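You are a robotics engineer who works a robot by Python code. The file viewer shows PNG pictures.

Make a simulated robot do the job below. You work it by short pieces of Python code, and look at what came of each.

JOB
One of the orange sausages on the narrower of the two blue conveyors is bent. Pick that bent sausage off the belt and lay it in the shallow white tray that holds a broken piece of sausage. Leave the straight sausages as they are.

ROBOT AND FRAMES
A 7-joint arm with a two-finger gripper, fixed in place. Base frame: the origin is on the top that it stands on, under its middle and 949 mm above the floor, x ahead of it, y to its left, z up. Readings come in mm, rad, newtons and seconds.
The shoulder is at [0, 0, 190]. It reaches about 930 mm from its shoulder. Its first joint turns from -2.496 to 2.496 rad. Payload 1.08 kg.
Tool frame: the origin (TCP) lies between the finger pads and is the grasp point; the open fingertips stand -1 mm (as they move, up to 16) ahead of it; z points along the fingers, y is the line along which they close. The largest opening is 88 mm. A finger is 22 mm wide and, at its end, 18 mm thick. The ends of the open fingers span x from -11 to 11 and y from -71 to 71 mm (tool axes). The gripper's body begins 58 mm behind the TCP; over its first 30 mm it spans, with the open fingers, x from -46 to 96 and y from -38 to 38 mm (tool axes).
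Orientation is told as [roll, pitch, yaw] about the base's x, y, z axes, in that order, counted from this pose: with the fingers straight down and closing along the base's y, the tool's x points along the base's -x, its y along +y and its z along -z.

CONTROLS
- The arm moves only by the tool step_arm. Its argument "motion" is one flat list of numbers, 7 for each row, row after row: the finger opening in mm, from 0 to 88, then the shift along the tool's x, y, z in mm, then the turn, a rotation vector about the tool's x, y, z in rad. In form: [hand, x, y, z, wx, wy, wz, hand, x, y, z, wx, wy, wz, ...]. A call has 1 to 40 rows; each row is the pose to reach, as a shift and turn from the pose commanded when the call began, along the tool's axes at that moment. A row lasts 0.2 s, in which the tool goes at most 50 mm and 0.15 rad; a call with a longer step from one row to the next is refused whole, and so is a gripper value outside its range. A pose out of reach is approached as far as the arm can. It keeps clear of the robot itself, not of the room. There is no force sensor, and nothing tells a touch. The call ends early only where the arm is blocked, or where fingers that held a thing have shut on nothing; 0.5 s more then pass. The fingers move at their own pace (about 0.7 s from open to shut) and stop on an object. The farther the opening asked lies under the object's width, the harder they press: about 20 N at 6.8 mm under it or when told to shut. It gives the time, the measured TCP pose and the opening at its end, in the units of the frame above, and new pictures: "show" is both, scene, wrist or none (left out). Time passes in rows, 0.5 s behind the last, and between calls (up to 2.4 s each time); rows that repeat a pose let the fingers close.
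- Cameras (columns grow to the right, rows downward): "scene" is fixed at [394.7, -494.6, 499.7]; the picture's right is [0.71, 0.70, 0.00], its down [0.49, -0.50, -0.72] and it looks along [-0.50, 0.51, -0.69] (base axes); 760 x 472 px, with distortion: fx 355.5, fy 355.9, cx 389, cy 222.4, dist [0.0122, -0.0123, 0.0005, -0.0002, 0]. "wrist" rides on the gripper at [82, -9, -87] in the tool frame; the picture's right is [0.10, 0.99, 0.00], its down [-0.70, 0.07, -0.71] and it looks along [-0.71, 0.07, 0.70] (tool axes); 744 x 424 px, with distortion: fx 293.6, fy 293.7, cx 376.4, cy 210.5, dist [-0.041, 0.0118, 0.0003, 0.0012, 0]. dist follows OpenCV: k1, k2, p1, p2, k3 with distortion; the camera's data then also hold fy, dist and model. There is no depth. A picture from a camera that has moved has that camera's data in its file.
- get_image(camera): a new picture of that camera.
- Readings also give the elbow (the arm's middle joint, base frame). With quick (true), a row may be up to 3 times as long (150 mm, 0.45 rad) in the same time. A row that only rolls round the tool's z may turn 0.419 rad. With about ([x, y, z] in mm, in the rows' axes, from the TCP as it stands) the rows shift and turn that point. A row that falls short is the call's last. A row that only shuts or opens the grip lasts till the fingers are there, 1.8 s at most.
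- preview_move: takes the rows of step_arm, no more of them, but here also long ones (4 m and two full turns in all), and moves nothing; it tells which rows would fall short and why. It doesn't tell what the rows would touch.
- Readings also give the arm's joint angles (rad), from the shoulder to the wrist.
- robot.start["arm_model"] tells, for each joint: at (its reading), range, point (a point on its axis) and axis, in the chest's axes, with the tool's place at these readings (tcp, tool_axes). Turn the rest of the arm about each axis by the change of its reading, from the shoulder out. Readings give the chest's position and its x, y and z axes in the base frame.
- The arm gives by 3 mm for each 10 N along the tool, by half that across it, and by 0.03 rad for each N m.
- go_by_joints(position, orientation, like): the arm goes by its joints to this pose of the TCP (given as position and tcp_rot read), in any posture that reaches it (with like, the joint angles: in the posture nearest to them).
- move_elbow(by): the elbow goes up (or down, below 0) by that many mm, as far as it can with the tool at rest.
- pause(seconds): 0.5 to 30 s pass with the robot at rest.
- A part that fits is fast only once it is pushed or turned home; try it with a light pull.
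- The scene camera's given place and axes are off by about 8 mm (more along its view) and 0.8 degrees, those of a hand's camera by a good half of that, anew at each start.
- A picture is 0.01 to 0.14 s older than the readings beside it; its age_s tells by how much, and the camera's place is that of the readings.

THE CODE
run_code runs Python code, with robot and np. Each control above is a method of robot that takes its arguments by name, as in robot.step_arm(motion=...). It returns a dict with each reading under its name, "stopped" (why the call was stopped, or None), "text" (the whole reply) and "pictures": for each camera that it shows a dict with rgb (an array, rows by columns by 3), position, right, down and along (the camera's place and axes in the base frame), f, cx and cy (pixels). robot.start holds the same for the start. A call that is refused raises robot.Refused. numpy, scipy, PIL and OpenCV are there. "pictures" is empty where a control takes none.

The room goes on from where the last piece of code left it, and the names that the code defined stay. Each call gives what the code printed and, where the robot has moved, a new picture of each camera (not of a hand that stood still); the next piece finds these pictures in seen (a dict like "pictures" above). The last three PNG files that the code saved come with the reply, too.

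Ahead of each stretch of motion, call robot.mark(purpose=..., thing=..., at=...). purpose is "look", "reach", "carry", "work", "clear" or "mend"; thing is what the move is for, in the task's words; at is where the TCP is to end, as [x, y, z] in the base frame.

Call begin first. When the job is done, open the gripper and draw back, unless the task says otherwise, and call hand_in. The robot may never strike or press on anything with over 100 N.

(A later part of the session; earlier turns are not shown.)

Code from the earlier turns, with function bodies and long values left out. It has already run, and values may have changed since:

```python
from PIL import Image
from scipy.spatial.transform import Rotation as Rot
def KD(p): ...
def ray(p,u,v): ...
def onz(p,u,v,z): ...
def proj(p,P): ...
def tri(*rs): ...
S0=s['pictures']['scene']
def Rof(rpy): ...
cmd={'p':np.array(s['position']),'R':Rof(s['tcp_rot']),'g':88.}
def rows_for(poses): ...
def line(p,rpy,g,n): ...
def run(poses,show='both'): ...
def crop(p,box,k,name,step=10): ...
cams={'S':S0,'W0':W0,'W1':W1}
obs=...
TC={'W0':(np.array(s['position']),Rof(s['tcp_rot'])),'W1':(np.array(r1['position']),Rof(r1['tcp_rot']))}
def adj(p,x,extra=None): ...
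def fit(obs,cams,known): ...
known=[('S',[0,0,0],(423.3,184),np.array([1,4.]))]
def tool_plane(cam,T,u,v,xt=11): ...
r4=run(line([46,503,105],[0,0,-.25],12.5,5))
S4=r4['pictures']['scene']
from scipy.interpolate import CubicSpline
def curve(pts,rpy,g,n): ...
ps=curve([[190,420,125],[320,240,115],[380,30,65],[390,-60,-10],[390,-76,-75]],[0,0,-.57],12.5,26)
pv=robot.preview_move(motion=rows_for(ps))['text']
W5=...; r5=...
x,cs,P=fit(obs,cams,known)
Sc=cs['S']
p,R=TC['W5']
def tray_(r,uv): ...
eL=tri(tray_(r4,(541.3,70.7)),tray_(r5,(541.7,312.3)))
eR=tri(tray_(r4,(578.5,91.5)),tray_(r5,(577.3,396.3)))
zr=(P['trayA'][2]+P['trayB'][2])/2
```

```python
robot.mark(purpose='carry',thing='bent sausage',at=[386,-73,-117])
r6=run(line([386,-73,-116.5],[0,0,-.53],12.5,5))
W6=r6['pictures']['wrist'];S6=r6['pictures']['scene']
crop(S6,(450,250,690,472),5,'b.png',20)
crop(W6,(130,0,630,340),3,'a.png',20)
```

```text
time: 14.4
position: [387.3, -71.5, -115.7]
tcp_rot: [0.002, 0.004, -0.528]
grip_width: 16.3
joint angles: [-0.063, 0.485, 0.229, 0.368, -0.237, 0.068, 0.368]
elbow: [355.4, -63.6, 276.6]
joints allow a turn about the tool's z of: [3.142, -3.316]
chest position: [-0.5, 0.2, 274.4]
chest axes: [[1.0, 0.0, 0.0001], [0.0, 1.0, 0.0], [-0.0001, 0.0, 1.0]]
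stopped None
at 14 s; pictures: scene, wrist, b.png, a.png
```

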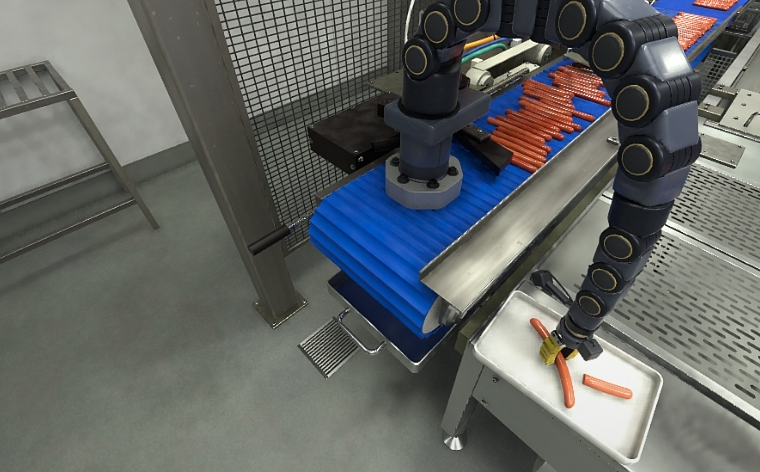

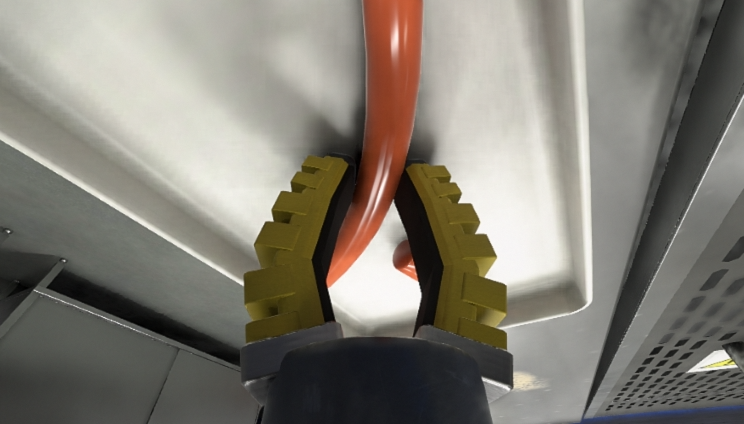

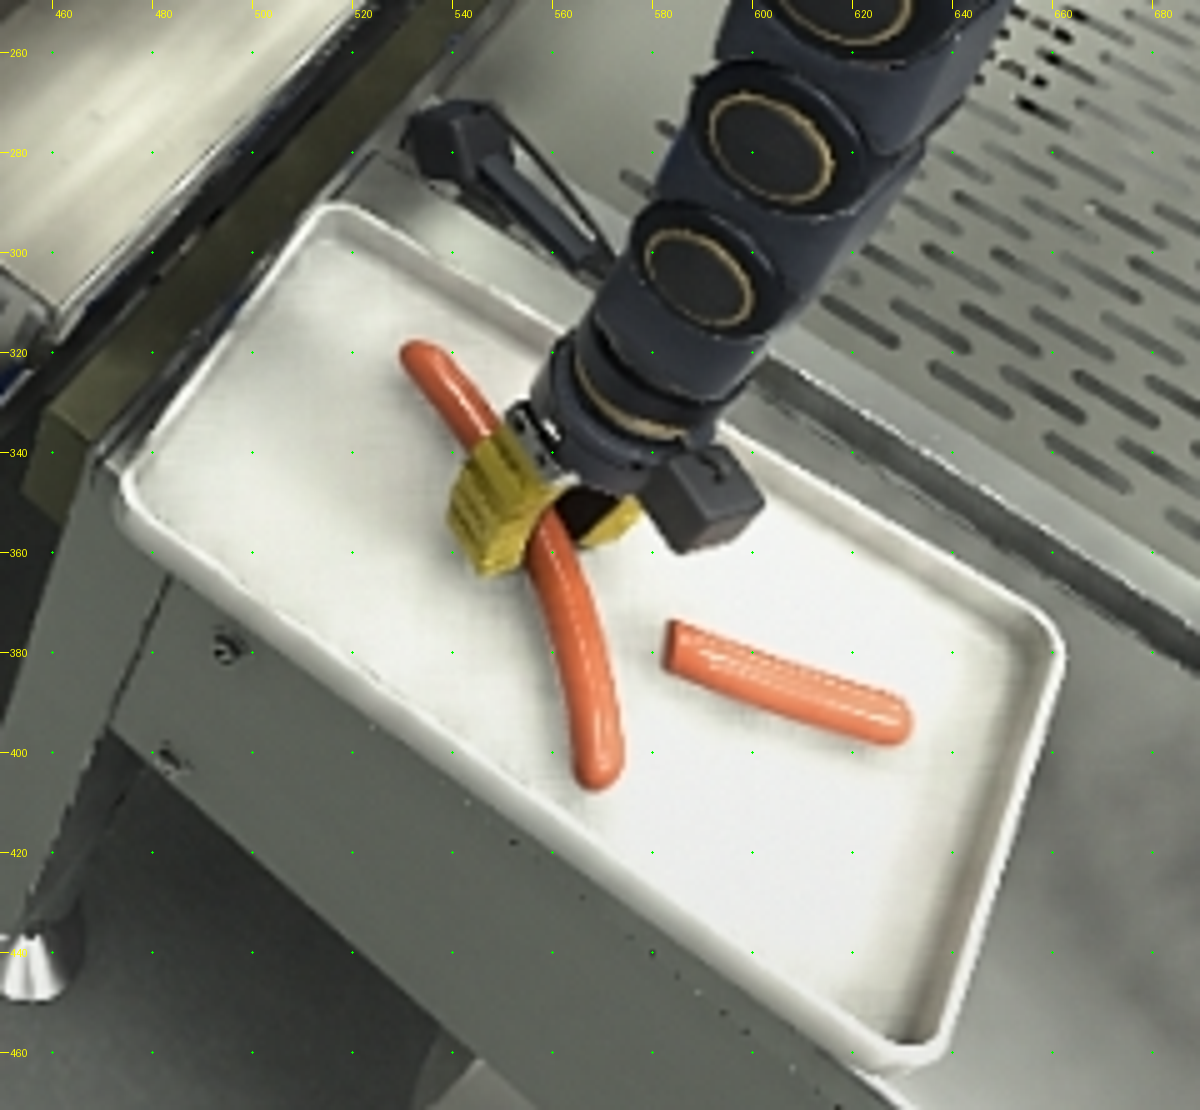

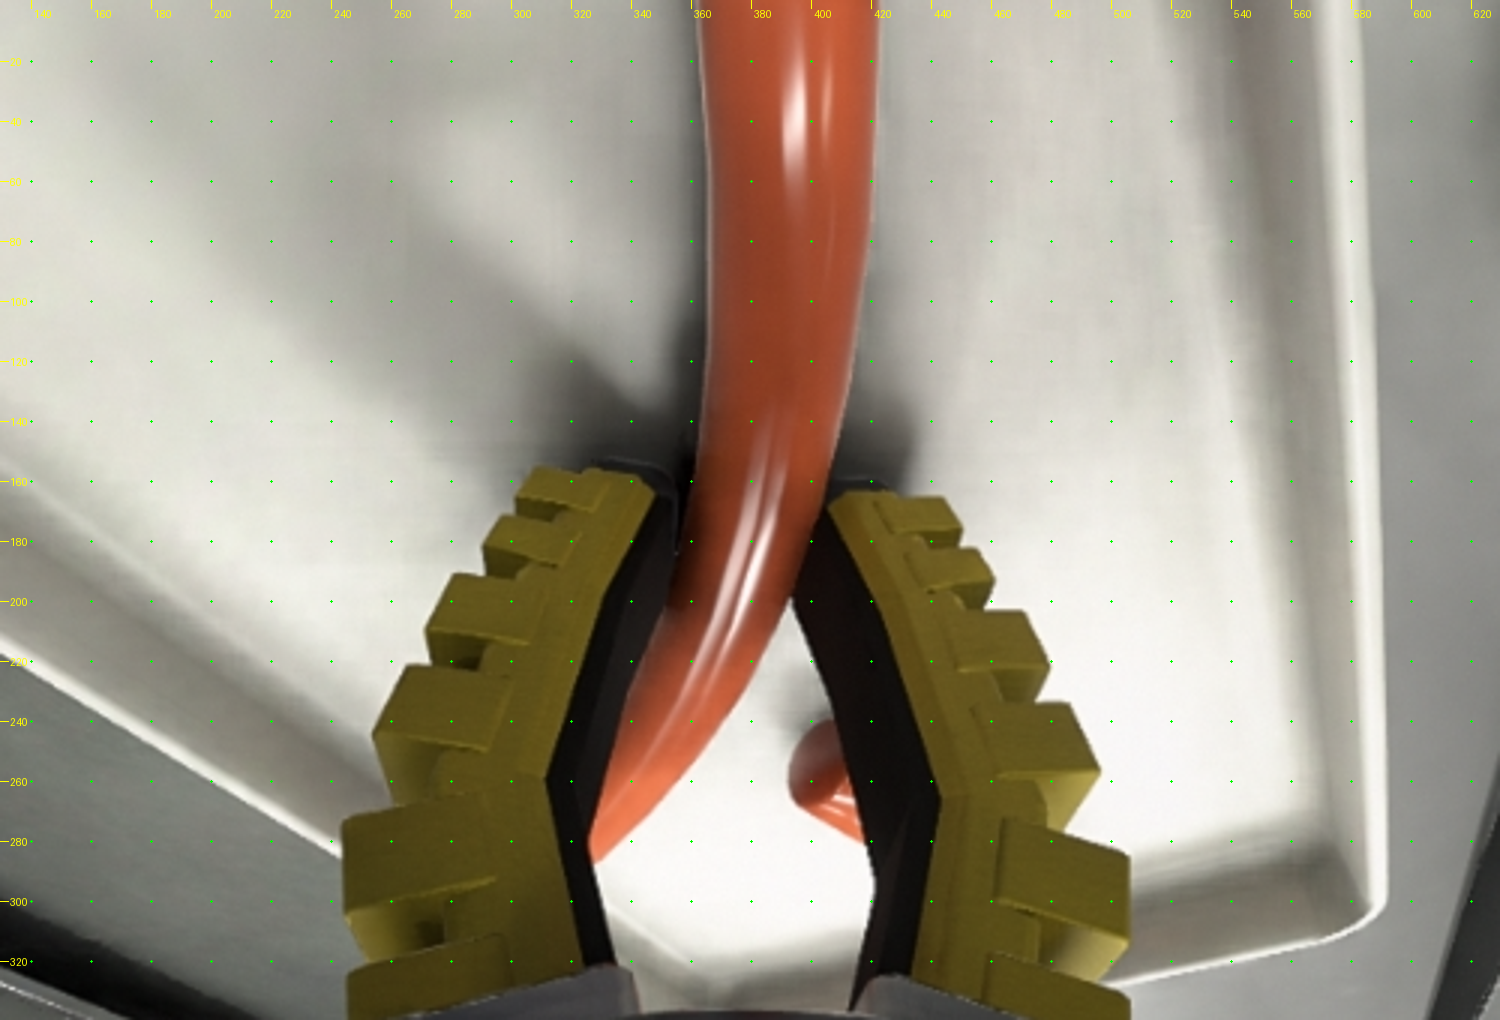

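```python
robot.mark(purpose='clear',thing='bent sausage',at=[392,-73,40])
Rr=cmd['R']
ps=[(np.array([386,-73,-114.]),Rr,36),(np.array([386,-73,-113.]),Rr,36),(np.array([386,-73,-108.]),Rr,36)]
for z,g in [(-92,36),(-66,50),(-32,70),(2,88),(28,88),(40,88)]:
    ps.append((np.array([386+6*(z+108)/148,-73,z]),Rr,g))
r7=run(ps)
S7=r7['pictures']['scene']
crop(S7,(450,250,690,472),5,'b.png',20)
a=np.hstack([S0['rgb'][50:185,475:630],S7['rgb'][50:185,475:630]])
Image.fromarray(a).resize((1550,675),Image.LANCZOS).save('a.png')
```

```text
time: 16.6
position: [393.4, -71.6, 40.1]
tcp_rot: [-0.001, 0.0, -0.528]
grip_width: 88.0
joint angles: [0.049, 0.314, 0.185, 0.449, -0.534, 0.143, 0.672]
elbow: [325.9, -82.0, 424.9]
joints allow a turn about the tool's z of: [3.142, -3.84]
chest position: [-0.5, 0.2, 274.4]
chest axes: [[1.0, 0.0, 0.0], [0.0, 1.0, 0.0], [0.0, 0.0, 1.0]]
stopped None
at 17 s; pictures: scene, wrist, b.png, a.png
```

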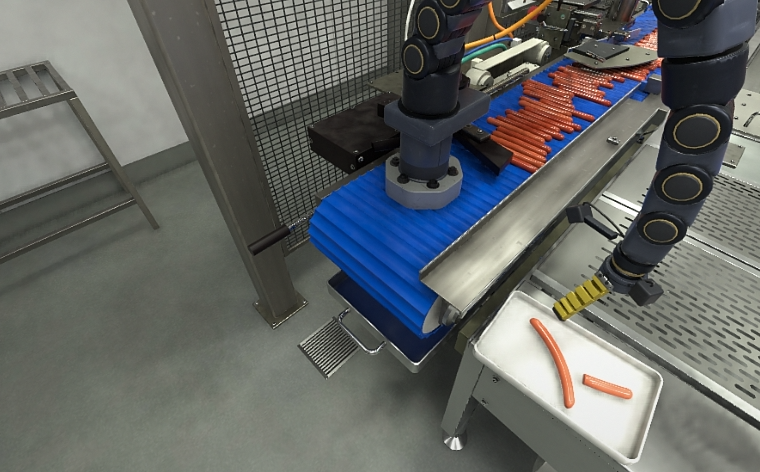

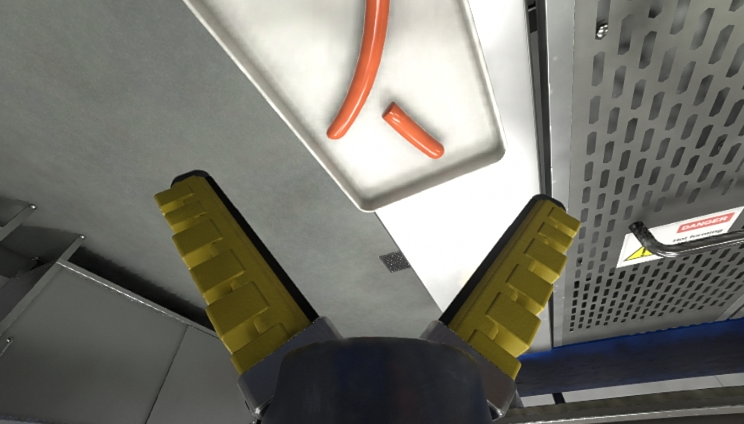

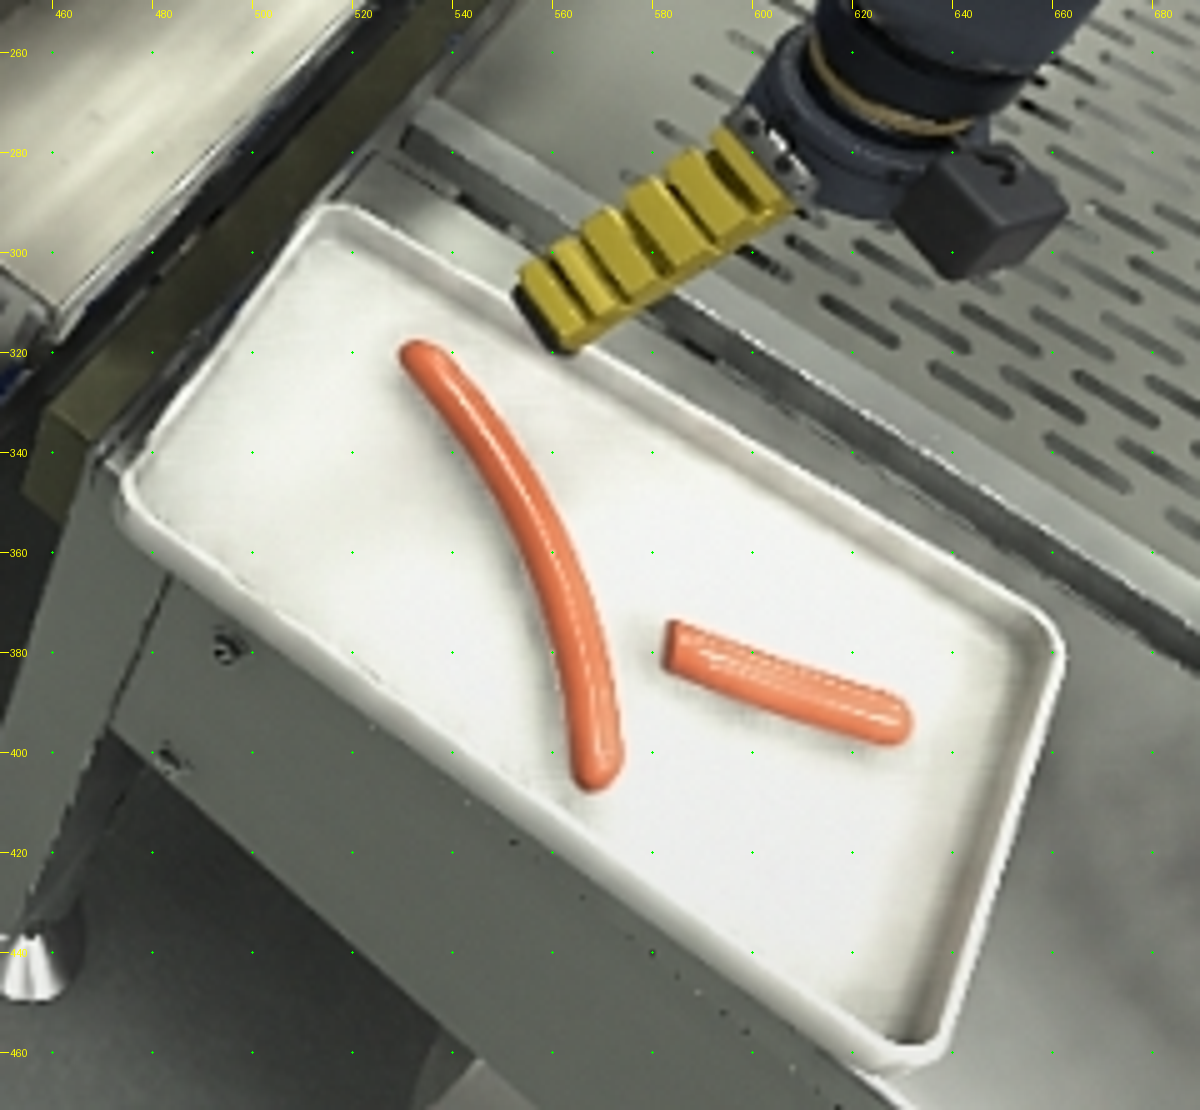

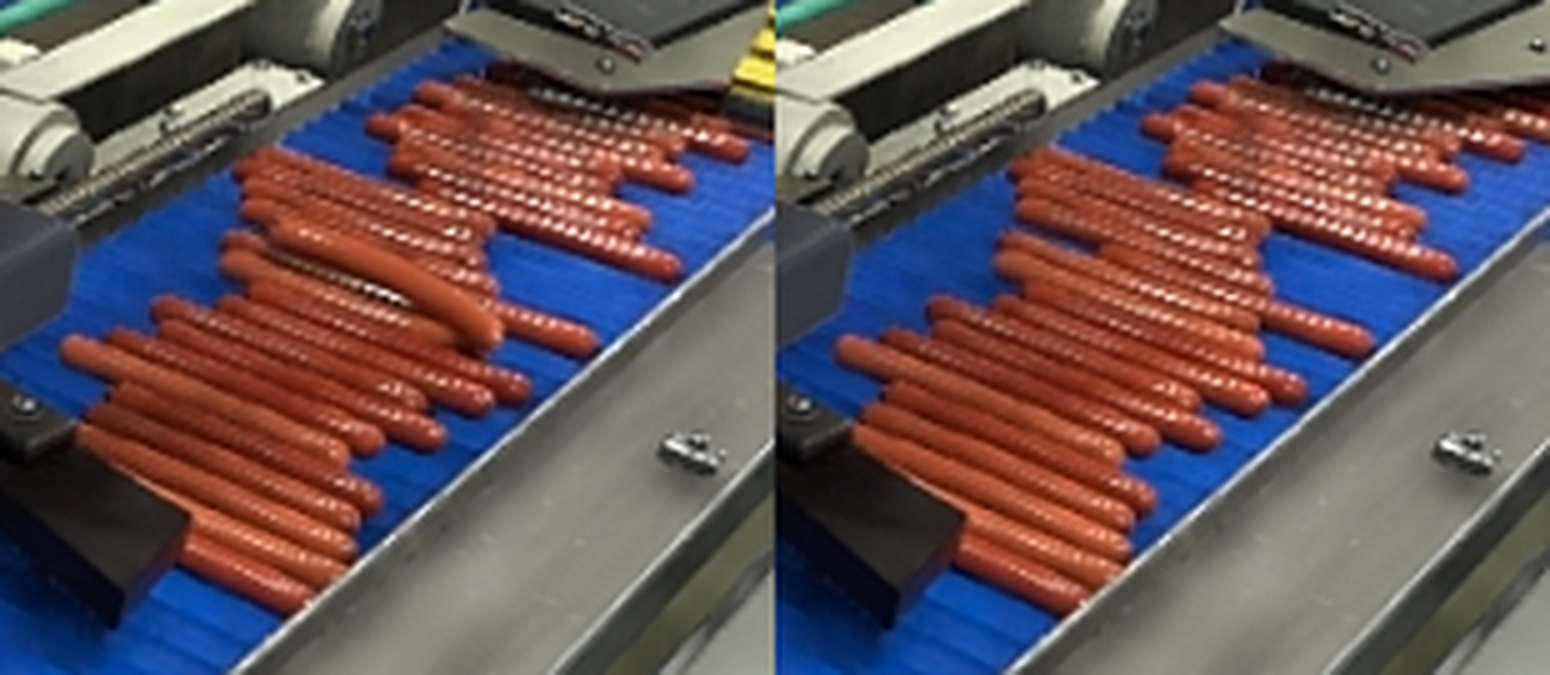

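Request:
hand_in()

```text
Handed in.
```

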